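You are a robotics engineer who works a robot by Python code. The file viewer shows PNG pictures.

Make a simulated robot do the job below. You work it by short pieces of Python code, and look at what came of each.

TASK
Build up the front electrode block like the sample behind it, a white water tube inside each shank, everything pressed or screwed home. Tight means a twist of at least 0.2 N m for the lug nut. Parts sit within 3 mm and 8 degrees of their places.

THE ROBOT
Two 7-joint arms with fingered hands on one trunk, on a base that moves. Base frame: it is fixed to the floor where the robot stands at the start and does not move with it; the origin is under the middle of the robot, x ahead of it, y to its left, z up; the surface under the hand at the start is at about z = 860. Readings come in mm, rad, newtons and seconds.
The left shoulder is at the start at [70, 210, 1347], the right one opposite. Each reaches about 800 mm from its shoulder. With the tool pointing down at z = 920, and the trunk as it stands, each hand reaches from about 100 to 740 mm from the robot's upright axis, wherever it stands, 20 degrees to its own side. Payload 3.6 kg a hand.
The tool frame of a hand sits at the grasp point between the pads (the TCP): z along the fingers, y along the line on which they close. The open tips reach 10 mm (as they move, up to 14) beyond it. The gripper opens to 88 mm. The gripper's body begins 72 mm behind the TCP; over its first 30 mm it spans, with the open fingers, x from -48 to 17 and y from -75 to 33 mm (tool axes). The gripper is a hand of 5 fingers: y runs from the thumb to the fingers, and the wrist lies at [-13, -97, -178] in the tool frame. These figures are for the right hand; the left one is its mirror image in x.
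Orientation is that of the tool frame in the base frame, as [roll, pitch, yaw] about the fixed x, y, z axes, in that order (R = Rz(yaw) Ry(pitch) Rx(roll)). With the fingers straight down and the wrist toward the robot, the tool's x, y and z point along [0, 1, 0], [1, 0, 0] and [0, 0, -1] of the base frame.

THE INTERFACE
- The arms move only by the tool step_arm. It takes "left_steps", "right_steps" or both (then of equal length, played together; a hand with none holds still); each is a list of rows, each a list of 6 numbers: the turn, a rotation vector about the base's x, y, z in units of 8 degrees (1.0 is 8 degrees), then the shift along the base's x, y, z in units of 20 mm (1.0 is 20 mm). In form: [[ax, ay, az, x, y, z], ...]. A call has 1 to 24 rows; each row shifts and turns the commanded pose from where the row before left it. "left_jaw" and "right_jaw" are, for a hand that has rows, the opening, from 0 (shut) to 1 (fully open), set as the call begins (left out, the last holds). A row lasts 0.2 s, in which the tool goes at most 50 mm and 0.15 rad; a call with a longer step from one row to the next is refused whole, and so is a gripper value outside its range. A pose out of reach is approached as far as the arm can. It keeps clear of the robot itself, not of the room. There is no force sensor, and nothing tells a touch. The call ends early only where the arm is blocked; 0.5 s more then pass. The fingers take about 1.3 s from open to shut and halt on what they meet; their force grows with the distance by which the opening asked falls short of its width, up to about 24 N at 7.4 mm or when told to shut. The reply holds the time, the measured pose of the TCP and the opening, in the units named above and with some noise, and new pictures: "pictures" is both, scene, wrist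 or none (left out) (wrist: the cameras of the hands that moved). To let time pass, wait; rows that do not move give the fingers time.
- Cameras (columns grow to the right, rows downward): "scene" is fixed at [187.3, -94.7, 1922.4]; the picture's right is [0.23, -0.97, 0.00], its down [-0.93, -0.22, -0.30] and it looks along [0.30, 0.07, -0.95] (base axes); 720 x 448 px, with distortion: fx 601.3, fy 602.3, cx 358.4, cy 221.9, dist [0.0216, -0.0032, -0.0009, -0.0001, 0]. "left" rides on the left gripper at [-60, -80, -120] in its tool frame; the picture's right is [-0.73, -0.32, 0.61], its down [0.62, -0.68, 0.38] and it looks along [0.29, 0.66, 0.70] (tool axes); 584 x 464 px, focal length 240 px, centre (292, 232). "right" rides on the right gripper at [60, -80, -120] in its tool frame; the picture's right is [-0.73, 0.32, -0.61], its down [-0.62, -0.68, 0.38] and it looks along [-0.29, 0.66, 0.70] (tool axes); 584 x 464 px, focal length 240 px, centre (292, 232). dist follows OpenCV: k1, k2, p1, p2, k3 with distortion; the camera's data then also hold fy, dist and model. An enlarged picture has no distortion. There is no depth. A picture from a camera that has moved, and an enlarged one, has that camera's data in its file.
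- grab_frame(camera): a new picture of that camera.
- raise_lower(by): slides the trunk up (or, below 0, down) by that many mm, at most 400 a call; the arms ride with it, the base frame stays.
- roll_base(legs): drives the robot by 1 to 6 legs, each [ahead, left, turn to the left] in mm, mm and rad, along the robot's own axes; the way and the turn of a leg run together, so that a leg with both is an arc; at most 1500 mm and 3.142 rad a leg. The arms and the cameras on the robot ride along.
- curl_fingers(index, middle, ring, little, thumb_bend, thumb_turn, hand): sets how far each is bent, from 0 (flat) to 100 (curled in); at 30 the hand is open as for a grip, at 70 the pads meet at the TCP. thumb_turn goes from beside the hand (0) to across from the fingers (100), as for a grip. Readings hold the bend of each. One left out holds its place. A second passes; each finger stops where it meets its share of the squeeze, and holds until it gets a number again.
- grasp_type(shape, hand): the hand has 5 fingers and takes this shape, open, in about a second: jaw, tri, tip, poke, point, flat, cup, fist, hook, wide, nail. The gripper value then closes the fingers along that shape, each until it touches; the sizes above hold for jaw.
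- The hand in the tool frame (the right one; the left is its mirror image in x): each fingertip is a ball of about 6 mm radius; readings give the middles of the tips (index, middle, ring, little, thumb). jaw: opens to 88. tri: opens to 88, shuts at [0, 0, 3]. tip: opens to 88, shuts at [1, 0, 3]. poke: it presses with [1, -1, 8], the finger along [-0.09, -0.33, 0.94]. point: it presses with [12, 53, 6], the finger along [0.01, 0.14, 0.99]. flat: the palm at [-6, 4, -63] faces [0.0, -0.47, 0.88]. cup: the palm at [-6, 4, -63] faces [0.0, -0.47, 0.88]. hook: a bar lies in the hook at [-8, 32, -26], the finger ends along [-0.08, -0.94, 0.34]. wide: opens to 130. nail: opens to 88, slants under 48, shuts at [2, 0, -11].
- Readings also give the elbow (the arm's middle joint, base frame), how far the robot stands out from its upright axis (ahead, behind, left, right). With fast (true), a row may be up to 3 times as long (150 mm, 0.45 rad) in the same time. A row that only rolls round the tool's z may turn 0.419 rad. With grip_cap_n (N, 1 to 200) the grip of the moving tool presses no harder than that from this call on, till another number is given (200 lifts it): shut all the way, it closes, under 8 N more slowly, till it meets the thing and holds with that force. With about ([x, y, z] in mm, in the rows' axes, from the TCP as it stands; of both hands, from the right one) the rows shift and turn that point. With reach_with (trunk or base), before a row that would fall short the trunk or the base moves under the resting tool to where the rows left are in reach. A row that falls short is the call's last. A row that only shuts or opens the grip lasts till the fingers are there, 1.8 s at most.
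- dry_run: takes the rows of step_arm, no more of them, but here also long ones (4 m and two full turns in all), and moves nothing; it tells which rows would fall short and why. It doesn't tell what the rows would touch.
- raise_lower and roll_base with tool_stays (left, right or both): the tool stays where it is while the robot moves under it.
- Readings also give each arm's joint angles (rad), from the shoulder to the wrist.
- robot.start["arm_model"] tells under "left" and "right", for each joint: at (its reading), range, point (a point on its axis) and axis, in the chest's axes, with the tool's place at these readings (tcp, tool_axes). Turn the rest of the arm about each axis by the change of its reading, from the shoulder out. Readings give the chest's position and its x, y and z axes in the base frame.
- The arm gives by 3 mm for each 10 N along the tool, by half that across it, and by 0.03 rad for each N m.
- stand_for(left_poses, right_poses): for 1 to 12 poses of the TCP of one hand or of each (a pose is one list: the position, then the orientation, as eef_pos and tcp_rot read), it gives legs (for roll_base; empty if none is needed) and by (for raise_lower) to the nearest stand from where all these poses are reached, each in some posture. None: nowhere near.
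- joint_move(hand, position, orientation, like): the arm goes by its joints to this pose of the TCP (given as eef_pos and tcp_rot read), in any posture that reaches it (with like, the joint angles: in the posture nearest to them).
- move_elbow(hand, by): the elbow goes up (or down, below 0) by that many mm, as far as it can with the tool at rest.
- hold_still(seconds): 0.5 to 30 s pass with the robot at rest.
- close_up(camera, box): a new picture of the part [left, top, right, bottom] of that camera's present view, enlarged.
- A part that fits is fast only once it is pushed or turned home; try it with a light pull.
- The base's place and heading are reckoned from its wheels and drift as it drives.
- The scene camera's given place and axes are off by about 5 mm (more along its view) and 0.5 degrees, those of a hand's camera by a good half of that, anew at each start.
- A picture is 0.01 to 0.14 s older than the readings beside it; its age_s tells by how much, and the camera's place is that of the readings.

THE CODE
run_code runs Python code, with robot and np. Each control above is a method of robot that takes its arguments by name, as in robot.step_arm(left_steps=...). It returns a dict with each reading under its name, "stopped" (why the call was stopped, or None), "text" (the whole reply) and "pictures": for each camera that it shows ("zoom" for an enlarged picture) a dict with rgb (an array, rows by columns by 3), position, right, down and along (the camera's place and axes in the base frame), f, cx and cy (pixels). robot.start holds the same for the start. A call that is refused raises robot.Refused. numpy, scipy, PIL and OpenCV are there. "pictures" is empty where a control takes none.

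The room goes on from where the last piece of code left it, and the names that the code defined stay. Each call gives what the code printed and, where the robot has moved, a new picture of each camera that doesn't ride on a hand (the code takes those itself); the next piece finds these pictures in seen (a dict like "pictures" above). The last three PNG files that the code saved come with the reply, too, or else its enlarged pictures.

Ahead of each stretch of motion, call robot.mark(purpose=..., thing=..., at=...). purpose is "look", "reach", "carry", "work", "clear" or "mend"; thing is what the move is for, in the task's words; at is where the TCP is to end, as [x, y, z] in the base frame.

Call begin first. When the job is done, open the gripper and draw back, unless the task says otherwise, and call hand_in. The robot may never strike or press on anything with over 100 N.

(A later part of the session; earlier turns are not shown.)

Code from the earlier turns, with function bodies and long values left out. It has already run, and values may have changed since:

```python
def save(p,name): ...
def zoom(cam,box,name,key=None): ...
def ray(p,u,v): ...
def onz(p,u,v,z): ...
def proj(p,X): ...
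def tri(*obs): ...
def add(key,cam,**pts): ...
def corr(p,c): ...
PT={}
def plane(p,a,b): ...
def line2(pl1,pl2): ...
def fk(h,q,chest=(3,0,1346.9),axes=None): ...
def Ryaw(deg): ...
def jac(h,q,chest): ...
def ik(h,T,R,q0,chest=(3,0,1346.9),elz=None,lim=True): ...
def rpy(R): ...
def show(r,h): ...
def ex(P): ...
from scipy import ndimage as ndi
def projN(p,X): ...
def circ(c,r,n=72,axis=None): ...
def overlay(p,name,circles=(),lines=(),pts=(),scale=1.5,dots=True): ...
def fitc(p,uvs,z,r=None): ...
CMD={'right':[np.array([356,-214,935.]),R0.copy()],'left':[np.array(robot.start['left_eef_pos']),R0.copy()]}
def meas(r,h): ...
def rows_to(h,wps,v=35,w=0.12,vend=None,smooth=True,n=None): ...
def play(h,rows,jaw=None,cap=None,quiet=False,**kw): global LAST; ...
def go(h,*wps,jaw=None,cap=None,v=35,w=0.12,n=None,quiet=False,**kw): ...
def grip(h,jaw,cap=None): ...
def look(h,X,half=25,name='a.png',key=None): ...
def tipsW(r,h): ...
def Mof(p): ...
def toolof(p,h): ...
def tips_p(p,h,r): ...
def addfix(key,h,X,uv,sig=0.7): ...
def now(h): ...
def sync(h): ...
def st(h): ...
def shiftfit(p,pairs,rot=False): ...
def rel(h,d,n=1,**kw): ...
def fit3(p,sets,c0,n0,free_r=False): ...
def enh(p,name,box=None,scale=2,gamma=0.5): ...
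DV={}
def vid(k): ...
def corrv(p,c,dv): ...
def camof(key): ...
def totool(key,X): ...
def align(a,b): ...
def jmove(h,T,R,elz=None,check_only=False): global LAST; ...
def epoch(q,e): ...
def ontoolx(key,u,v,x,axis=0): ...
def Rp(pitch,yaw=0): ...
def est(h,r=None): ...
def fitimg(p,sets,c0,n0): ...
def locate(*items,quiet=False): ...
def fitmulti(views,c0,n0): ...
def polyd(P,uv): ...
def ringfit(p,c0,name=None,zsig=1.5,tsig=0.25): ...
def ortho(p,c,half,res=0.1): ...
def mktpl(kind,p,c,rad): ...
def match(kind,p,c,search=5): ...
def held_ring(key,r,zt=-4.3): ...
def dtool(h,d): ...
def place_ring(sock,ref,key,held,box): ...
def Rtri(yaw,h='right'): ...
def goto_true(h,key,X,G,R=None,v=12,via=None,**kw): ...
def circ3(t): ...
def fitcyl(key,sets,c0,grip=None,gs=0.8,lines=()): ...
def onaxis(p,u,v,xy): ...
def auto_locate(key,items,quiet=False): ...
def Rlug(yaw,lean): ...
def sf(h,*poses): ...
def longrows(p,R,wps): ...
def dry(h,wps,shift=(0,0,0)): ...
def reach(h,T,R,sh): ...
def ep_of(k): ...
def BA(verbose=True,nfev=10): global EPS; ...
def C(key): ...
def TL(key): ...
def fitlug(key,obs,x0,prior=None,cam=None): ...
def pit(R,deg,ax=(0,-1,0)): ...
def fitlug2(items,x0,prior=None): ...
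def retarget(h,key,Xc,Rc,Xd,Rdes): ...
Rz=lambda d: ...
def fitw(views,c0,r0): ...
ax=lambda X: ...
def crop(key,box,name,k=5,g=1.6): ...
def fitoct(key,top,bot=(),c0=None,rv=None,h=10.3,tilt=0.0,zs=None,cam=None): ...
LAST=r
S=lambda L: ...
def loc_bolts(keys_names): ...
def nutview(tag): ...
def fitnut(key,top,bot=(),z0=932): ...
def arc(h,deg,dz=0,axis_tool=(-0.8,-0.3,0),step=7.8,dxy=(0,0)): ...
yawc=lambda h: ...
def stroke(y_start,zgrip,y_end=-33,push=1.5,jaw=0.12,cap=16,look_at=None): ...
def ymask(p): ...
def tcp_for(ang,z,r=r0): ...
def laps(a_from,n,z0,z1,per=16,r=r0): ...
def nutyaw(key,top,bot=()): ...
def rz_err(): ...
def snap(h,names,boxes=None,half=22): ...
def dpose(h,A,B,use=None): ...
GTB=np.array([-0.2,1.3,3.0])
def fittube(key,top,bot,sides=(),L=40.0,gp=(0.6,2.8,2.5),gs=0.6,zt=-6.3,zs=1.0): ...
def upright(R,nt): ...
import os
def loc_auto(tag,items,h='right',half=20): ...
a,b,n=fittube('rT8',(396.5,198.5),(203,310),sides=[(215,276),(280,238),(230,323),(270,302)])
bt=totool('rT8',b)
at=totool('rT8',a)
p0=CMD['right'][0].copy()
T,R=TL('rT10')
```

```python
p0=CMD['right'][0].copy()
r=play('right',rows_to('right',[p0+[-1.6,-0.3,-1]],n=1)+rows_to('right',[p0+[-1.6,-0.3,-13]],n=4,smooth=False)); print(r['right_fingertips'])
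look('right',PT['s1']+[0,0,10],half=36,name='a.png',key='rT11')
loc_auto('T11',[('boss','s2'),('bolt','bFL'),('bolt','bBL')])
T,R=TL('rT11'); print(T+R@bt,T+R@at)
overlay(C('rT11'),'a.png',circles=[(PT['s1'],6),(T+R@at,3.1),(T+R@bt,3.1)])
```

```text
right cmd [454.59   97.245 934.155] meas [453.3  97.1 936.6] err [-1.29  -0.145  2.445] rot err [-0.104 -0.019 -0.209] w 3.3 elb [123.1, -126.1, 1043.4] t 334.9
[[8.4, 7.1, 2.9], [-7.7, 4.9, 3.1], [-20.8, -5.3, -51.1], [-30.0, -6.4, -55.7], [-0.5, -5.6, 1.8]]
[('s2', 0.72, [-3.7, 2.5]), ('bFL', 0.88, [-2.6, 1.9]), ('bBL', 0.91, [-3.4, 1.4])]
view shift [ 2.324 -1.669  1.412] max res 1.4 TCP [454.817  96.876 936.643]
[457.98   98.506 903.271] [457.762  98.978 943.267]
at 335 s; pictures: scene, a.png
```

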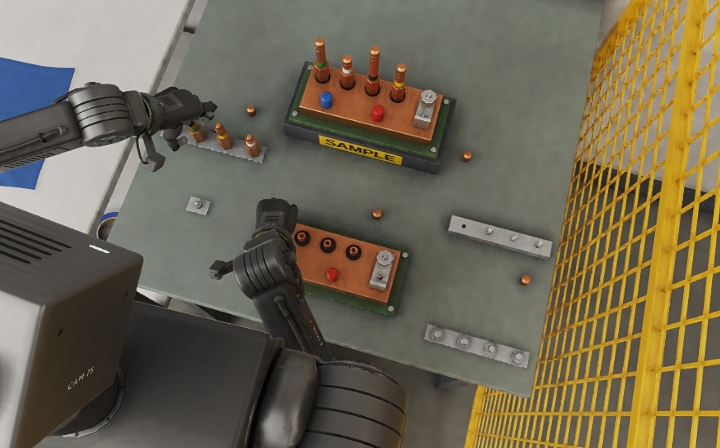

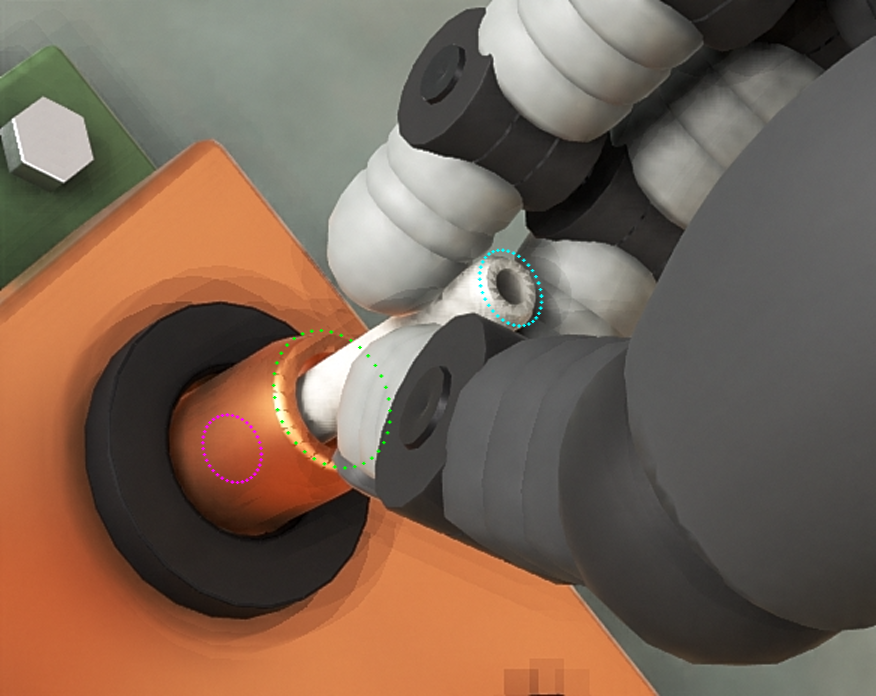

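```python
robot.mark(purpose='work',thing='white water tube',at=[455,97,931])
r=rel('right',(-0.4,0,-5.5),n=3); print(r['right_fingertips'])
look('right',PT['s1']+[0,0,10],half=36,name='a.png',key='rT12')
loc_auto('T12',[('boss','s2'),('bolt','bFL'),('bolt','bBL')])
T,R=TL('rT12'); print(T+R@bt,T+R@at)
overlay(C('rT12'),'a.png',circles=[(PT['s1'],6),(T+R@at,3.1),(T+R@bt,3.1)])
```

```text
right cmd [454.19   97.245 928.655] meas [452.7  96.5 932.1] err [-1.49  -0.745  3.445] rot err [-0.104 -0.019 -0.209] w 3.3 elb [123.5, -126.0, 1043.0] t 335.7
[[7.8, 6.2, 3.0], [-7.6, 5.0, 1.9], [-20.8, -5.3, -51.1], [-30.0, -6.4, -55.7], [0.0, -4.8, 1.4]]
[('s2', 0.72, [-0.6, -0.1]), ('bFL', 0.91, [-0.5, 0.0]), ('bBL', 0.92, [-0.4, -0.4])]
view shift [0.507 0.13  0.003] max res 1.2 TCP [454.174  96.829 931.705]
[457.406  98.414 898.337] [457.103  98.944 938.332]
at 336 s; pictures: scene, a.png
```

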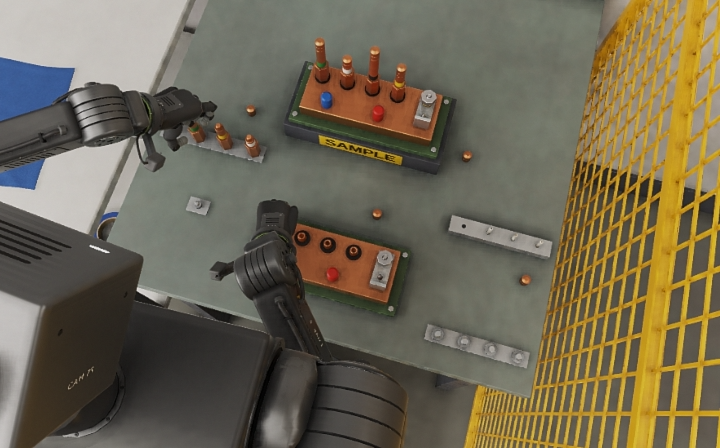

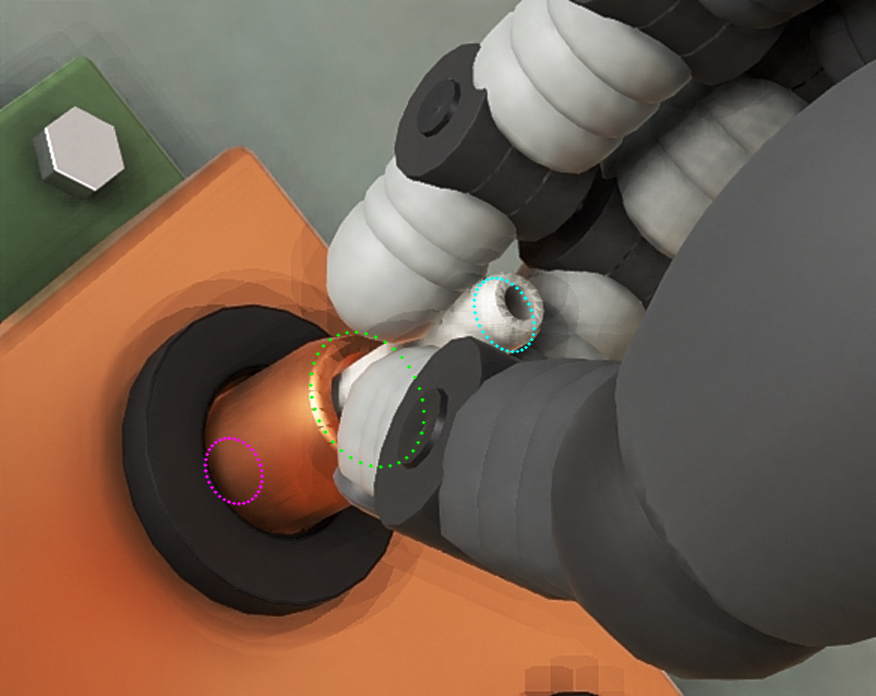

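```python
r=play('right',[[0]*6],jaw=0.12,cap=12,quiet=True)
r=rel('right',(0,0,21),n=3); print(r['right_fingertips'])
look('right',PT['s1']+[0,0,16],half=36,name='a.png',key='rT13')
loc_auto('T13',[('boss','s2'),('bolt','bFL'),('bolt','bBL')])
overlay(C('rT13'),'a.png',circles=[(PT['s1'],6),(PT['s1']+[0,0,21],3.1)])
```

```text
right cmd [454.19   97.245 949.655] meas [453.7  97.3 951.9] err [-0.49   0.055  2.245] rot err [-0.104 -0.019 -0.209] w 11.0 elb [126.7, -123.9, 1043.5] t 337.9
[[7.0, 11.5, 4.0], [-6.7, 10.7, 3.2], [-21.0, -6.5, -46.1], [-29.9, -6.2, -52.0], [0.3, -11.9, 1.8]]
[('s2', 0.75, [0.8, -0.4]), ('bFL', 0.91, [0.5, 0.0]), ('bBL', 0.93, [0.7, -0.4])]
view shift [-0.39   0.125 -0.491] max res 1.1 TCP [455.159  96.325 951.503]
at 338 s; pictures: scene, a.png
```

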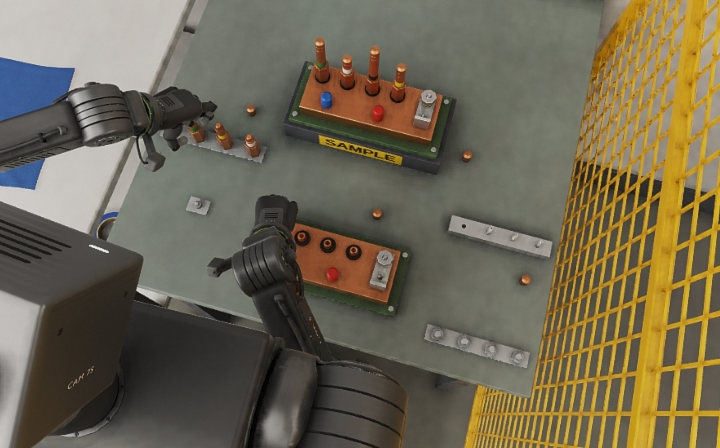

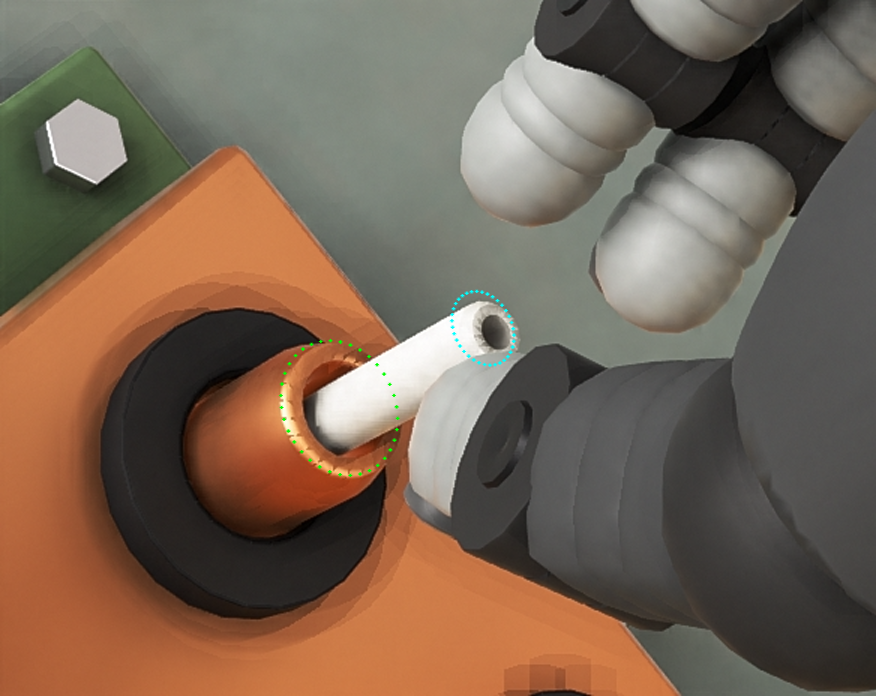

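```python
X,e=onaxis(C('rT13'),492/1.5,332/1.5,PT['s1']); print(X,e)
Gi=np.array([7.0,11.3,3.5]); T,R=TL('rT13')
t=np.array([*PT['s1'][:2],X[2]+5.8])-R@Gi-(T-CMD['right'][0])
r=play('right',rows_to('right',[CMD['right'][0]*0.6+0.4*t+[0,0,3.5],t+[0,0,2.5]],n=3)+rows_to('right',[t+[0,0,1.5]],n=1)+rows_to('right',[t-[0,0,6]],n=3)); print(r['right_fingertips'])
look('right',PT['s1']+[0,0,16],half=36,name='b.png',key='rT14')
r=rel('right',(0,0,16),n=2)
look('right',PT['s1']+[0,0,16],half=36,name='a.png',key='rT15')
loc_auto('T15',[('boss','s2'),('bolt','bFL'),('bolt','bBL')])
overlay(C('rT15'),'a.png',circles=[(PT['s1'],6),(np.array([*PT['s1'][:2],X[2]]),3.1)])
```

```text
[457.001  97.716 940.991] 0.6143566436981626
right cmd [446.817  89.505 941.447] meas [445.5  91.6 949.8] err [-1.317  2.095  8.353] rot err [ 0.068 -0.447 -0.207] w 11.3 elb [119.6, -129.0, 1047.4] t 339.7
[[7.7, 10.6, 2.2], [-6.7, 10.7, 3.2], [-21.0, -6.5, -46.1], [-29.9, -6.2, -52.0], [0.3, -11.9, 1.8]]
right cmd [446.817  89.505 957.447] meas [445.1  92.5 960.3] err [-1.717  2.995  2.853] rot err [-0.171 -0.214 -0.036] w 10.8 elb [118.5, -126.5, 1045.9] t 340.6
[('s2', 0.75, [-0.2, -0.1]), ('bFL', 0.92, [-0.4, 0.4]), ('bBL', 0.93, [-0.1, -0.1])]
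view shift [ 0.55  -0.188 -0.534] max res 1.0 TCP [446.304  90.649 959.112]
at 341 s; pictures: scene, b.png, a.png
```

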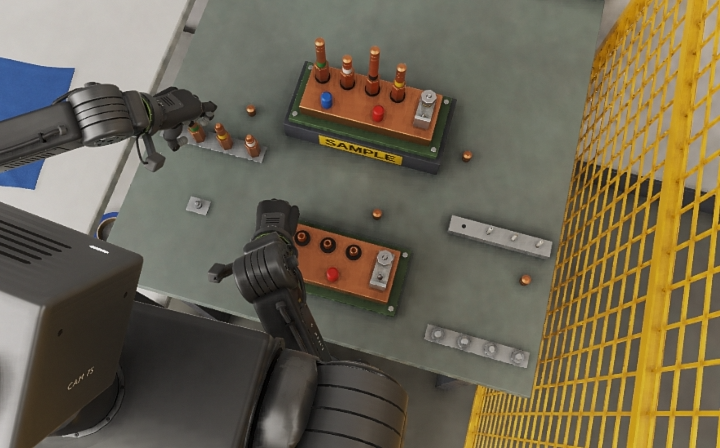

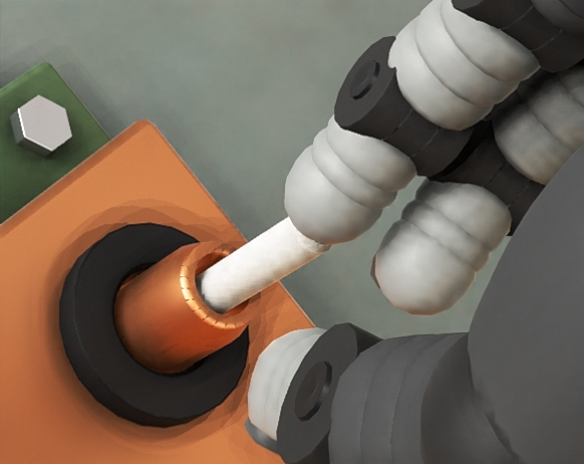

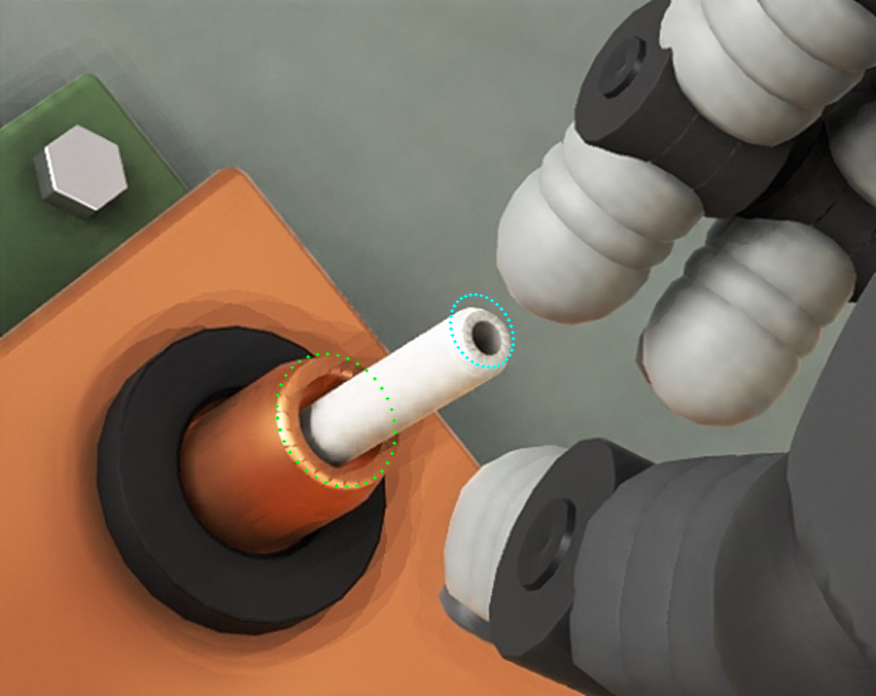

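```python
print(onaxis(C('rT15'),486/1.5,338/1.5,PT['s1']))
OFF=np.array([-0.8,0.3,3.5])
Rt=Rtri(-28)
def to_tube(tn,tag):
    robot.mark(purpose='reach',thing='white water tube',at=[float(PT[tn][0]),float(PT[tn][1]),900])
    c=CMD['right'][0]; X=PT[tn]
    wp=[((505,(c[1]+X[1])/2+30,962),Rtri(-8)),((X[0]-6,X[1]+18,938),Rt),(np.array([X[0],X[1],922])-OFF,Rt)]
    d=dry('right',wp+[((X[0],X[1],896),Rt)]); print(d)
    if d!=['every row is in reach']: return
    r=go('right',*wp,v=38,jaw=0.2,cap=12); print(r['right_fingertips'],r['stands out'])
    look('right',X-[0,0,12],half=36,name='a.png',key='r'+tag)
    p=C('r'+tag); overlay(p,'a.png',circles=[(X,3.1),(np.array([X[0],X[1],878.5]),3.9)])
to_tube('t2','U0')
```

```text
(array([457.03 ,  97.662, 940.932]), np.float64(0.6587091460851691))
['every row is in reach']
right cmd [ 549.693 -269.238  918.5  ] meas [ 549.7 -269.   922. ] err [0.007 0.238 3.5  ] rot err [ 0.059 -0.006  0.085] w 17.6 elb [165.8, -201.1, 1057.2] t 343.4
[[7.0, 14.9, 2.9], [-6.5, 14.2, 3.3], [-21.0, -6.5, -46.1], [-29.9, -6.2, -52.0], [-0.5, -14.9, 1.8]] [503.0, 267.0, 511.0, 429.0]
at 343 s; pictures: scene, a.png
```

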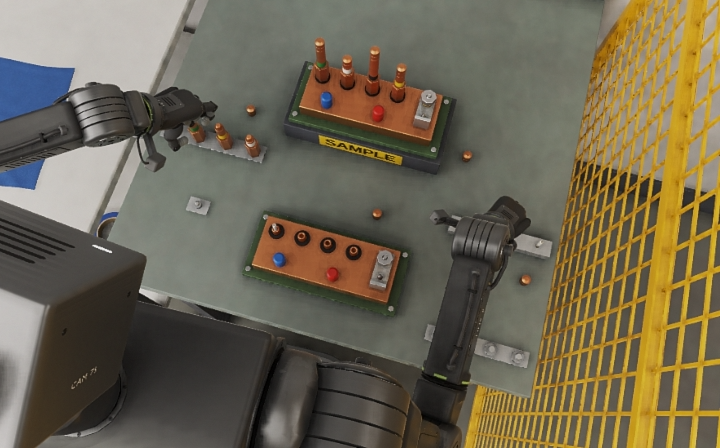

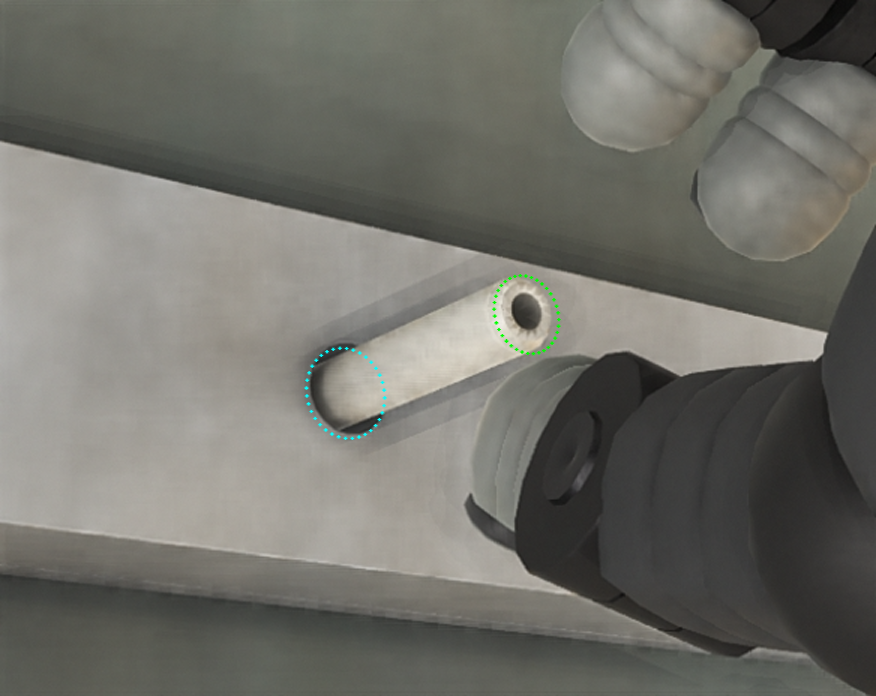

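```python
def tubetop(key,X,rad=45):
    p=C(key); g=np.asarray(p['rgb']).astype(float).mean(2); sc=p['f']/((X-p['position'])@p['along'])
    d=ndi.gaussian_filter(g,1.6*sc)-ndi.gaussian_filter(g,0.75*sc); u=proj(p,X)
    vv,uu=np.mgrid[:g.shape[0],:g.shape[1]]; ring=np.min([ndi.shift(ndi.gaussian_filter(g,1.5),(2.2*sc*np.sin(a),1.9*sc*np.cos(a)),order=0) for a in np.arange(8)*np.pi/4],0)
    s=ring-ndi.gaussian_filter(g,0.6*sc); s[np.hypot(uu-u[0],vv-u[1])>rad]=-999; i,j=np.unravel_index(s.argmax(),s.shape)
    m=(np.hypot(uu-j,vv-i)<2.1*sc)&(g<(ring[i,j]+g[i,j])/2+5)
    return np.array([uu[m].mean()+.5,vv[m].mean()+.5]),s[i,j]
def down_to_tube(tn,k0,tag):
    uv,s=tubetop(k0,PT[tn]); print(uv,s); locate((k0,{tn:uv}))
    Tt=onz(C(k0),*uv,PT[tn][2]); r=goto_true('right',k0,Tt-[0,0,8.5],GTB,v=12)
    k='r'+tag; look('right',PT[tn]-[0,0,12],half=36,name='a.png',key=k)
    uv,s=tubetop(k,PT[tn]); print(uv,s); locate((k,{tn:uv})); Tt=onz(C(k),*uv,PT[tn][2]); print('in tool',totool(k,Tt-[0,0,8.5]))
    overlay(C(k),'a.png',circles=[(Tt,3.1),(np.array([*PT[tn][:2],878.5]),3.9)]); return Tt
Tt=down_to_tube('t2','rU0','U1')
```

```text
[350.69  208.143] 99.79794143168199
view shift [-0.163 -0.075 -0.004] max res 0.0 TCP [ 547.984 -270.038  920.781]
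right cmd [ 549.529 -267.203  897.374] meas [ 548.8 -266.5  900.2] err [-0.729  0.703  2.826] rot err [-0.069 -0.002  0.03 ] w 17.6 elb [162.2, -197.7, 1051.9] t 344.6
[364.39  205.142] 50.062929323307756
view shift [-0.29   0.436 -0.504] max res 0.1 TCP [ 548.788 -267.715  899.805]
in tool [-0.923  0.589  3.159]
at 345 s; pictures: scene, a.png
```

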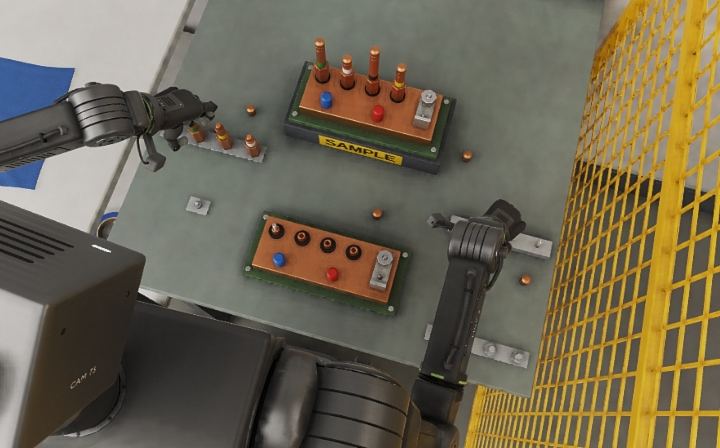

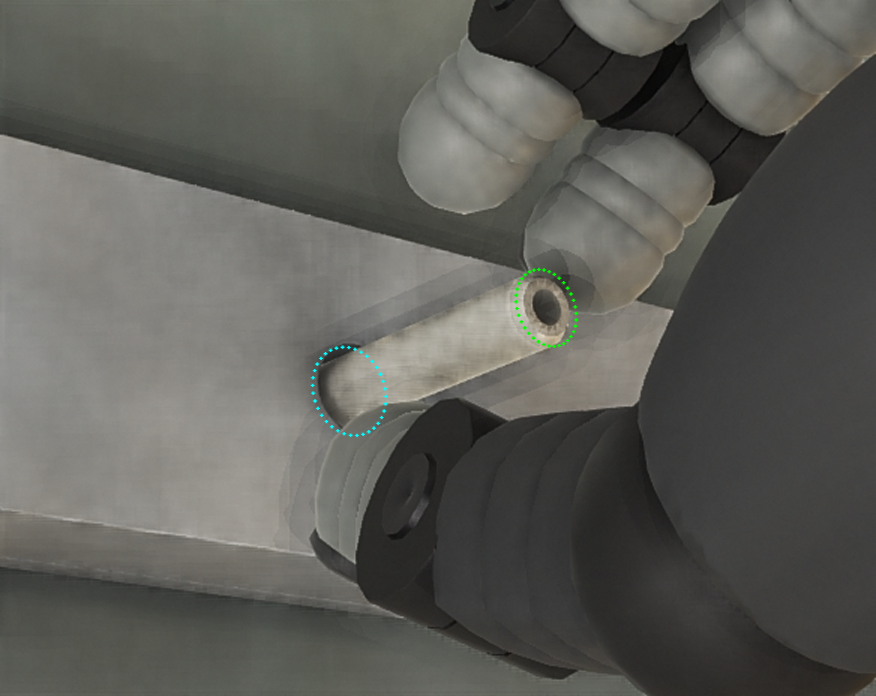

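```python
GTB=np.array([0.5,2.2,3.0])
def take_tube(tn,k,Tt,tag,sn):
    r=goto_true('right',k,Tt-[0,0,8.5],GTB,n=1,jaw=0.02,cap=3,quiet=True)
    r=play('right',[[0]*6]*3,quiet=True); print(r['right_fingertips'],r['right_width'])
    robot.mark(purpose='carry',thing='white water tube',at=[float(PT[sn][0]),float(PT[sn][1]),935])
    r=rel('right',(0,0,28),n=4); print(r['right_fingertips'])
    look('right',PT[tn]+[0,0,10],half=32,name='a.png',key='r'+tag)
take_tube('t2','rU1',Tt,'U2','s2')
```

```text
[[6.8, 4.0, 2.8], [-6.7, 5.0, 3.3], [-20.7, -6.7, -48.8], [-30.7, -6.6, -53.4], [-0.2, -7.8, 2.1]] 1.0
right cmd [ 547.448 -267.713  925.226] meas [ 547.  -269.1  928.1] err [-0.448 -1.387  2.874] rot err [-0.069 -0.002  0.03 ] w 0.0 elb [163.2, -204.6, 1057.8] t 347.9
[[6.5, 3.0, 4.3], [-6.7, 5.0, 3.3], [-20.9, -6.4, -47.1], [-30.7, -7.2, -53.4], [-0.2, -7.8, 2.1]]
at 348 s; pictures: scene, a.png
```

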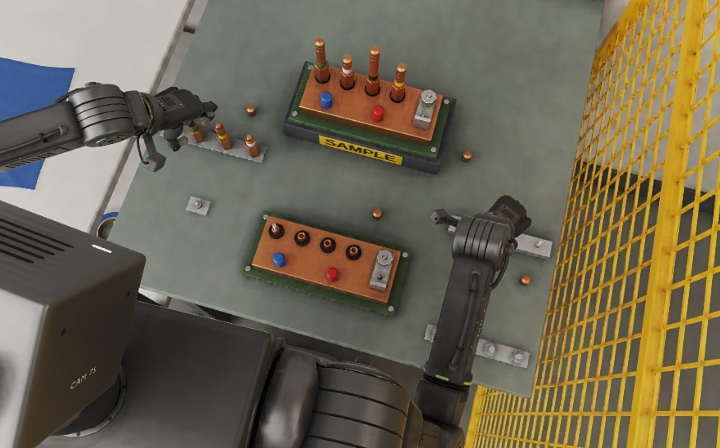

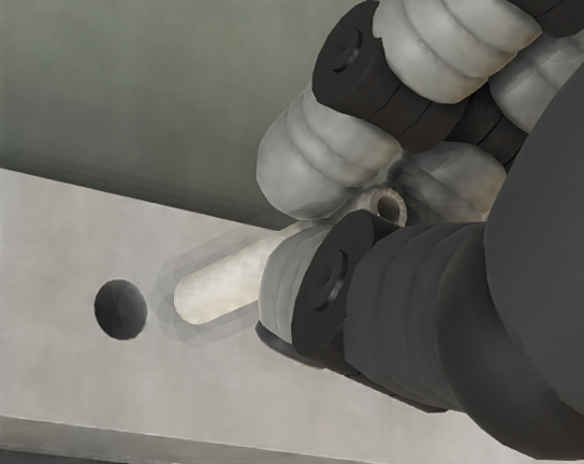

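```python
def carry_tube(k,top,bot,sides,sn,tag,yaw=12,lm=None):
    global bt,at,gpt
    t=np.array(LAST['right_fingertips']); gpt=(0.25*(t[0,0]+t[1,0])+0.5*t[4,0]+0.3,0.5*(t[4,1]+8.4)+0.5*((t[0,1]+t[1,1])/2-3.3),2.5)
    a,b,n=fittube(k,top,bot,sides=sides,gp=gpt); bt=totool(k,b); at=totool(k,a); nt=TL(k)[1].T@n
    Rd=upright(Rtri(yaw),nt); tgt=PT[sn]+[0,0,6.5]-Rd@bt-np.array([-1.5,0,2.5]); c=CMD['right'][0]
    wp=[(c+[0,10,24],CMD['right'][1]),((520,-140,972),Rtri(-12)),((485,tgt[1]-25,975),Rd),(tgt+[0,0,8],Rd),(tgt,Rd)]
    d=dry('right',wp); print(d)
    if d!=['every row is in reach']: return
    rows=rows_to('right',wp[:4],v=36)+rows_to('right',wp[4:],n=2)+[[0]*6]
    r=play('right',rows); print(r['right_fingertips'],r['stands out'])
    view_tube(sn,tag,lm)
def view_tube(sn,tag,lm,dz=20):
    look('right',PT[sn]+[0,0,dz],half=36,name='a.png',key='r'+tag); loc_auto(tag,lm)
    T,R=TL('r'+tag); print('bottom',T+R@bt,'top',T+R@at,'socket',PT[sn])
    overlay(C('r'+tag),'a.png',circles=[(PT[sn],6),(T+R@at,3.1),(T+R@bt,3.1)])
LM2=[('boss','s3'),('boss','s4'),('bolt','bFL'),('bolt','bBL')]
carry_tube('rU2',(389,209),(193,301),[(200,269),(260,241),(215,318),(250,305)],'s2','U3',lm=LM2)
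```

```text
tube top [ 547.383 -268.927  930.902] bottom [ 547.508 -271.018  890.957] tilt [-0.179  2.995] tool top [ 0.413  0.325 -5.252] tool bot [ 0.153  0.25  34.747] res 1.0
['every row is in reach']
right cmd [456.439  50.781 957.996] meas [454.3  50.2 962.2] err [-2.139 -0.581  4.204] rot err [-0.008 -0.102 -0.064] w 0.0 elb [98.3, -79.7, 1048.3] t 350.9
[[6.5, 3.0, 4.3], [-6.7, 5.0, 3.3], [-20.9, -6.4, -47.1], [-30.7, -7.2, -53.4], [-0.2, -7.8, 2.1]] [503.0, 267.0, 512.0, 268.0]
[('s3', 0.81, [-0.4, 0.5]), ('s4', 0.72, [-0.5, 0.3]), ('bFL', 0.88, [-0.9, 0.6]), ('bBL', 0.8, [-0.8, 0.3])]
view shift [ 0.785 -0.564 -0.263] max res 1.4 TCP [455.87   47.766 961.607]
bottom [456.103  48.194 926.862] top [456.099  48.203 966.862] socket [455.169  51.218 919.251]
at 351 s; pictures: scene, a.png
```

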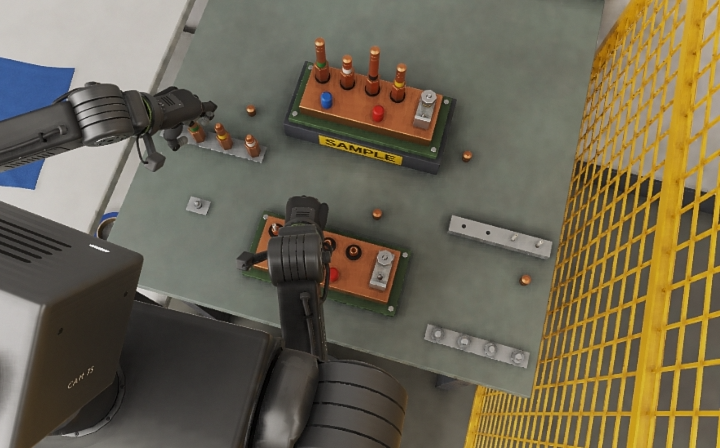

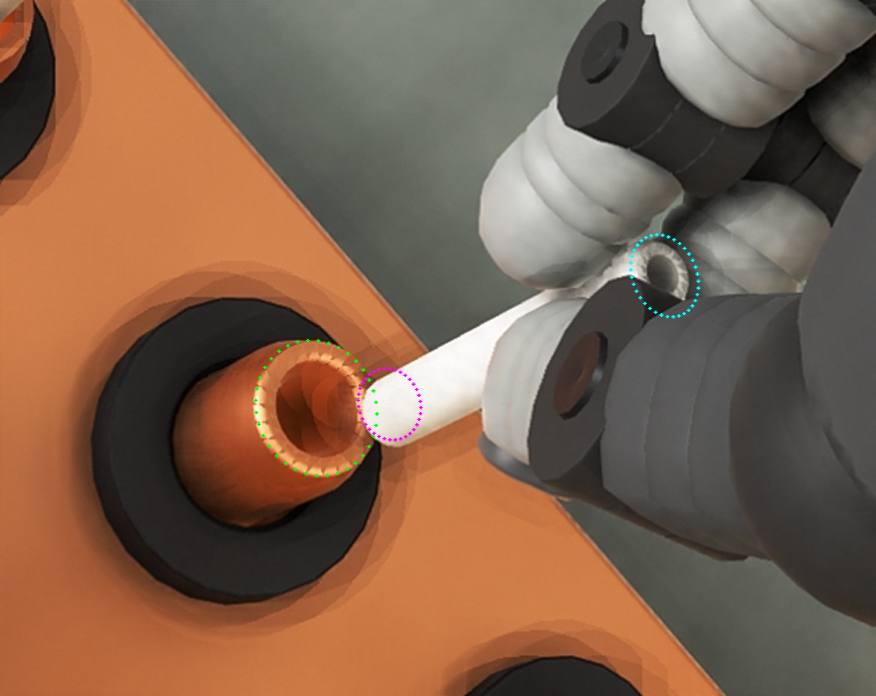

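```python
D=lambda L:[(u/1.5,v/1.5) for u,v in L]
def refit(k,top,bot,sides):
    global bt,at
    a,b,n=fittube(k,None if top is None else D([top])[0],D([bot])[0],sides=D(sides),gp=gpt,zt=at[2],zs=0.7); bt=totool(k,b); at=totool(k,a); return b
b=refit('rU3',(661,271),(393,411),[(420,359),(500,316),(420,439),(470,415)])
d=PT['s2']+[0,0,2.5]-b; print(d)
r=rel('right',d,n=2); view_tube('s2','U4',LM2)
```

```text
tube top [456.381  48.46  966.513] bottom [456.046  47.308 926.531] tilt [0.48 1.65] tool top [ 0.604  0.654 -4.901] tool bot [-0.704  0.009 35.072] res 1.0
[-0.877  3.91  -4.78 ]
right cmd [455.563  54.691 953.216] meas [453.5  52.8 955.9] err [-2.063 -1.891  2.684] rot err [-0.008 -0.102 -0.064] w 0.0 elb [98.4, -80.5, 1048.1] t 351.7
[('s3', 0.8, [0.4, -0.2]), ('s4', 0.7, [0.1, -0.5]), ('bFL', 0.88, [-0.1, 0.4]), ('bBL', 0.84, [0.3, -0.1])]
view shift [ 0.187 -0.126 -0.736] max res 1.2 TCP [454.989  52.58  954.984]
bottom [455.184  52.213 919.907] top [455.499  53.261 959.892] socket [455.169  51.218 919.251]
at 352 s; pictures: scene, a.png
```

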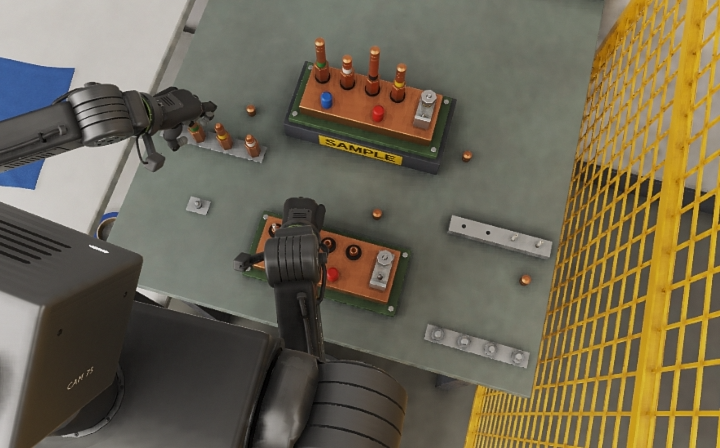

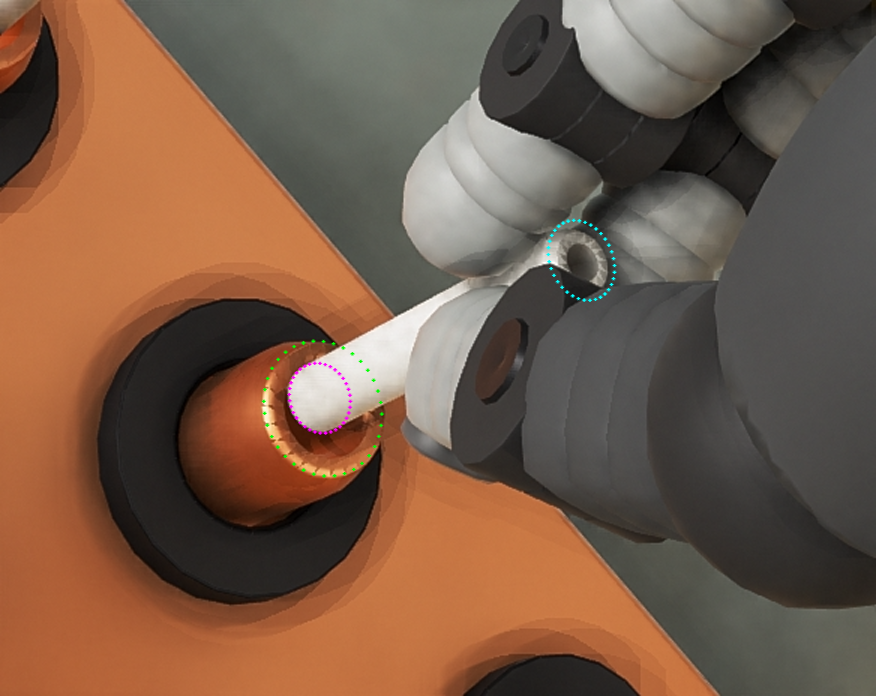

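```python
def insert_tube(k,sn,tag,lm):
    T,R=TL(k); b=T+R@bt; a=T+R@at; S=PT[sn]; p0=CMD['right'][0].copy()
    w1=p0+[S[0]-b[0],S[1]-b[1],-1.0]; dz=b[2]-900.8+2.0
    w2=p0+[S[0]-b[0],S[1]-b[1],-(b[2]-S[2])-5]; w3=p0+[S[0]-a[0],S[1]-a[1],-dz]
    r=play('right',rows_to('right',[w1],n=1)+rows_to('right',[w2],n=2)+rows_to('right',[w3],n=4)); print(r['right_fingertips'])
    view_tube(sn,tag,lm,dz=10)
insert_tube('rU4','s2','U5',LM2)
```

```text
right cmd [455.233  52.647 932.109] meas [453.7  53.8 934.9] err [-1.533  1.153  2.791] rot err [-0.008 -0.102 -0.064] w 0.0 elb [103.3, -109.0, 1046.0] t 353.6
[[7.6, 4.2, 3.6], [-6.7, 5.0, 3.3], [-20.9, -6.4, -47.1], [-30.7, -7.2, -53.4], [-0.2, -7.8, 2.1]]
[('s3', 0.74, [-1.1, 0.5]), ('s4', 0.67, [-1.4, 0.6]), ('bFL', 0.87, [-1.0, 0.4]), ('bBL', 0.8, [-1.2, -0.1])]
view shift [ 1.004 -0.286  0.273] max res 1.3 TCP [455.039  52.052 933.053]
bottom [455.183  51.69  897.976] top [455.556  52.732 937.961] socket [455.169  51.218 919.251]
at 354 s; pictures: scene, a.png
```

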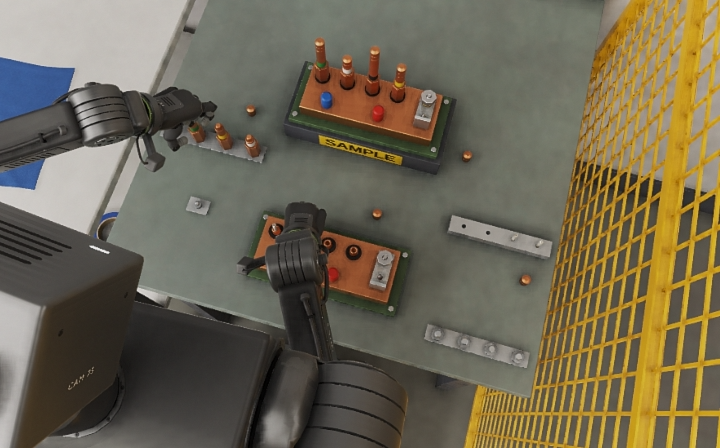

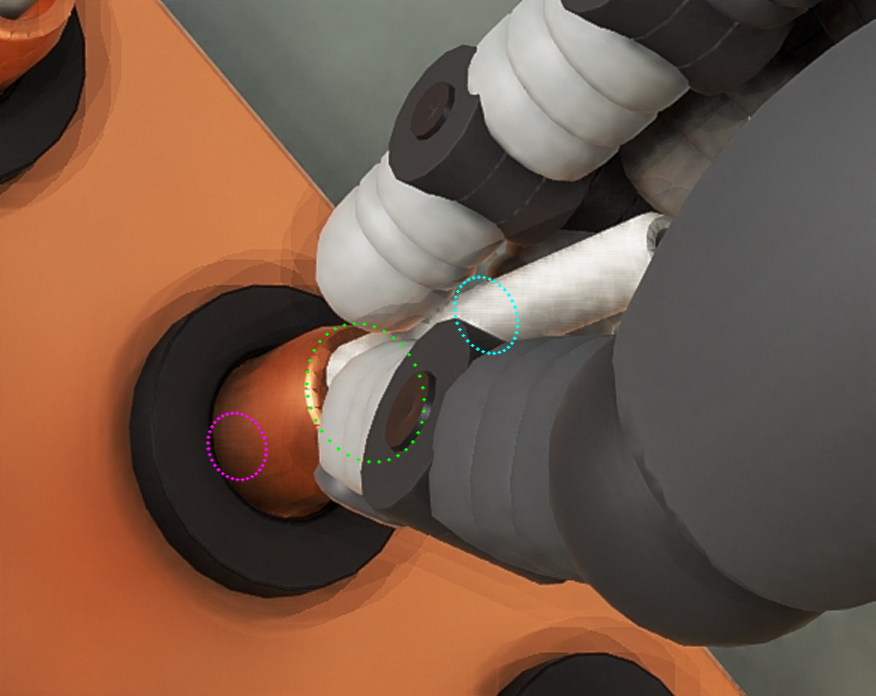

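```python
crop('rU5',(180,120,470,330),'a.png',3,1.2)
p=C('rU5'); print(onz(p,357/1.5,373/1.5,919.3),PT['s2'])
for z in (957,959.3): print(onz(p,667/1.5,242/1.5,z))
look('scene',PT['s2']+[0,0,10],half=36,name='b.png',key='sU5')
look('left',PT['s2']+[0,0,10],half=36,name='c.png',key='lU5')
```

```text
[455.729  52.935 919.3  ] [455.169  51.218 919.251]
[457.433  51.062 957.   ]
[455.227  52.    959.3  ]
at 354 s; pictures: a.png, b.png, c.png
```

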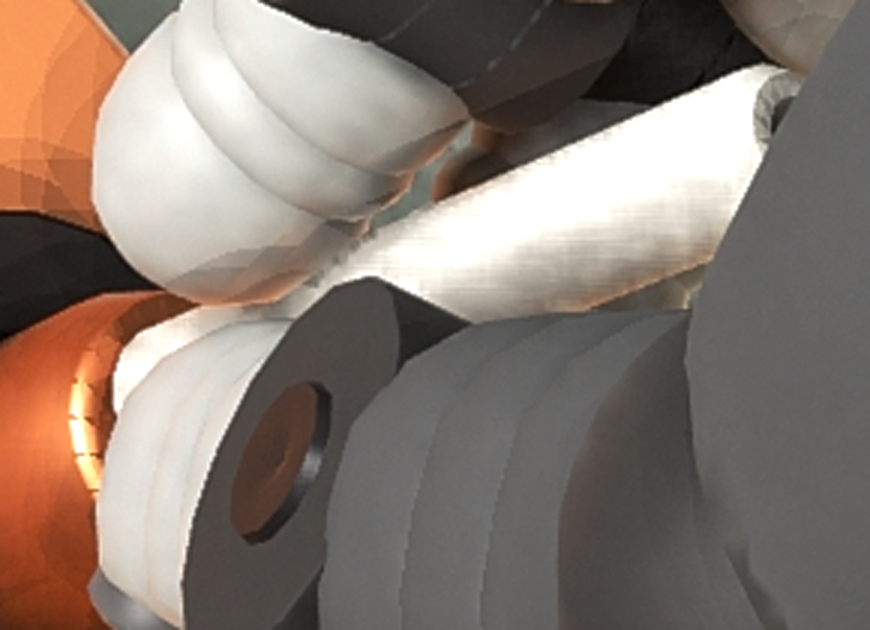

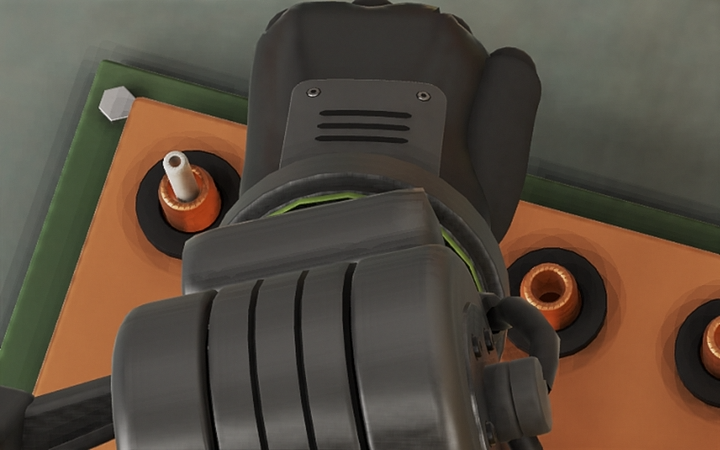

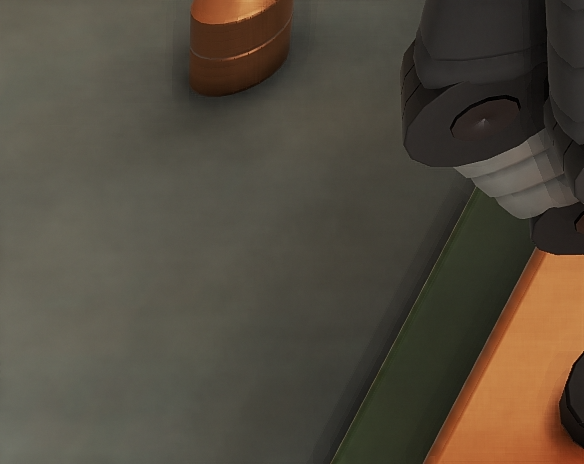

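```python
robot.mark(purpose='mend',thing='white water tube',at=[454.6,50.3,929])
T,R=TL('rU5'); b=onz(p,357/1.5,373/1.5,919.3); a=onz(p,667/1.5,242/1.5,959.2); bt=totool('rU5',b); at=totool('rU5',a)
p0=CMD['right'][0].copy()
r=play('right',rows_to('right',[p0+[-0.2,-0.6,2.0]],n=1)+rows_to('right',[p0+[-0.5,-2.0,2.0]],n=1)+[[0]*6]); print(r['right_fingertips'])
view_tube('s2','U6',LM2,dz=14)
```

```text
right cmd [454.733  50.647 934.109] meas [453.9  50.7 937.2] err [-0.833  0.053  3.091] rot err [-0.008 -0.102 -0.064] w 0.0 elb [105.4, -109.9, 1048.6] t 354.4
[[7.2, 3.6, 3.8], [-6.7, 5.0, 3.3], [-20.9, -6.4, -47.1], [-30.7, -7.2, -53.4], [-0.2, -7.8, 2.1]]
[('s3', 0.75, [-1.3, -0.1]), ('s4', 0.67, [-1.6, -0.1]), ('bFL', 0.86, [-1.1, 0.0]), ('bBL', 0.79, [-1.2, -0.5])]
view shift [1.217 0.215 0.083] max res 1.4 TCP [454.533  50.283 936.191]
bottom [455.25   51.148 922.438] top [454.767  50.221 962.339] socket [455.169  51.218 919.251]
at 354 s; pictures: scene, a.png
```

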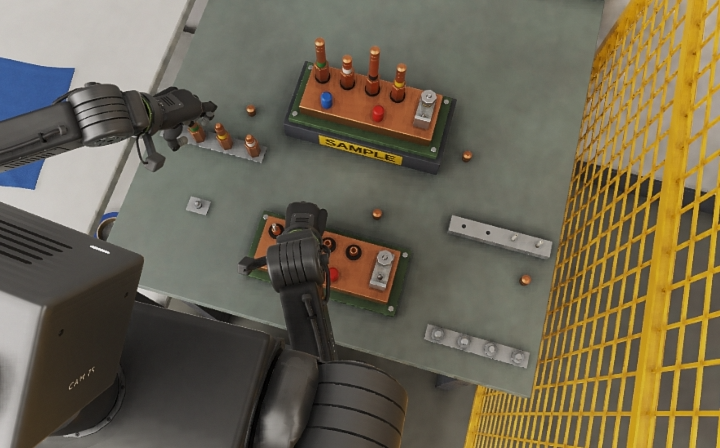

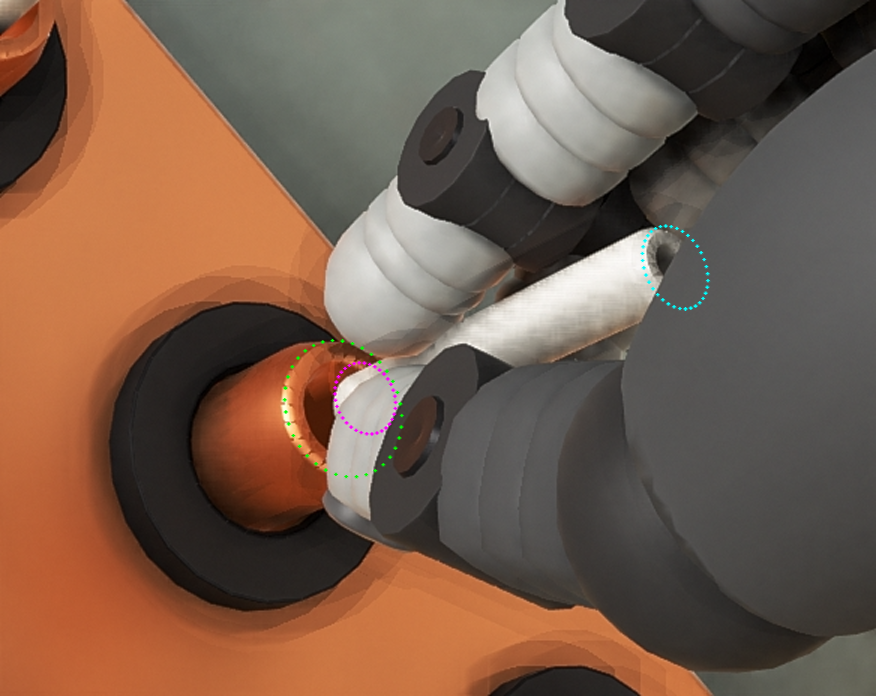

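```python
r=rel('right',(0,0,-8),n=4); print(r['right_fingertips'])
view_tube('s2','U7',LM2,dz=12)
```

```text
right cmd [454.733  50.647 926.109] meas [453.1  51.8 928.8] err [-1.633  1.153  2.691] rot err [-0.008 -0.102 -0.064] w 0.0 elb [111.9, -127.5, 1043.1] t 355.6
[[7.2, 3.6, 3.8], [-6.7, 5.0, 3.3], [-20.9, -6.4, -47.1], [-30.7, -7.2, -53.4], [-0.2, -7.8, 2.1]]
[('s3', 0.72, [-1.3, -0.1]), ('s4', 0.67, [-1.6, 0.1]), ('bFL', 0.86, [-1.0, -0.6]), ('bBL', 0.76, [-1.3, -1.1])]
view shift [0.924 0.6   0.647] max res 1.5 TCP [454.617  50.505 928.142]
bottom [455.307  51.381 914.388] top [454.904  50.426 954.288] socket [455.169  51.218 919.251]
at 356 s; pictures: scene, a.png
```

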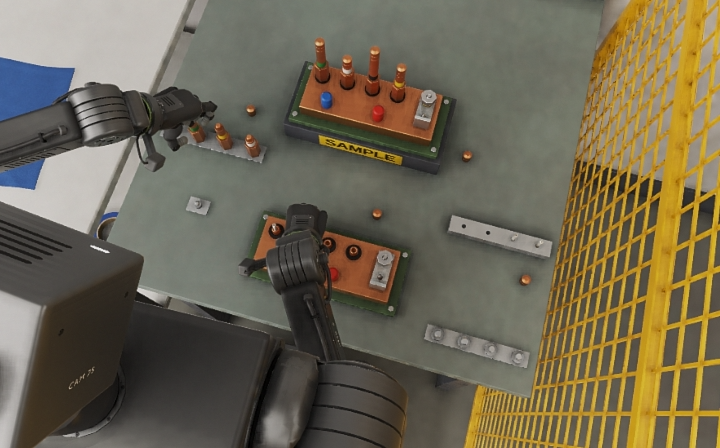

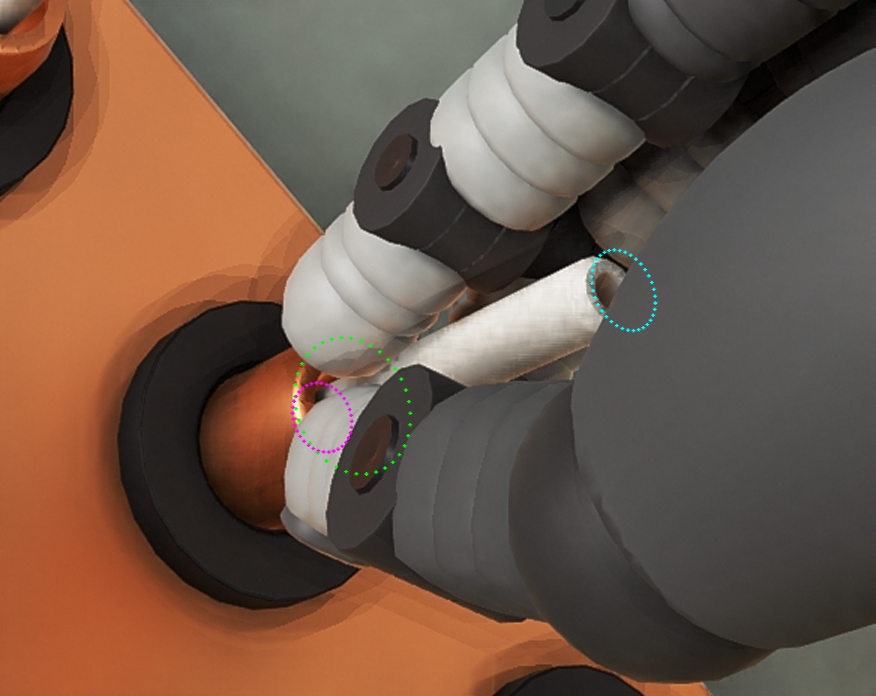

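```python
r=play('right',[[0]*6]*2,jaw=0.08,cap=12); print(r['right_fingertips'])
look('right',PT['s2']+[0,0,14],half=36,name='a.png',key='rU8')
overlay(C('rU8'),'a.png',circles=[(PT['s2'],6),(np.array([*PT['s2'][:2],940.9]),3.1)])
```

```text
right cmd [454.733  50.647 926.109] meas [453.2  51.7 928.7] err [-1.533  1.053  2.591] rot err [-0.008 -0.102 -0.064] w 7.1 elb [111.9, -127.5, 1043.1] t 356.7
[[7.1, 10.0, 2.5], [-7.2, 9.0, 3.0], [-20.9, -6.4, -47.1], [-31.9, -7.1, -52.2], [-0.1, -11.2, 2.3]]
at 357 s; pictures: scene, a.png
```

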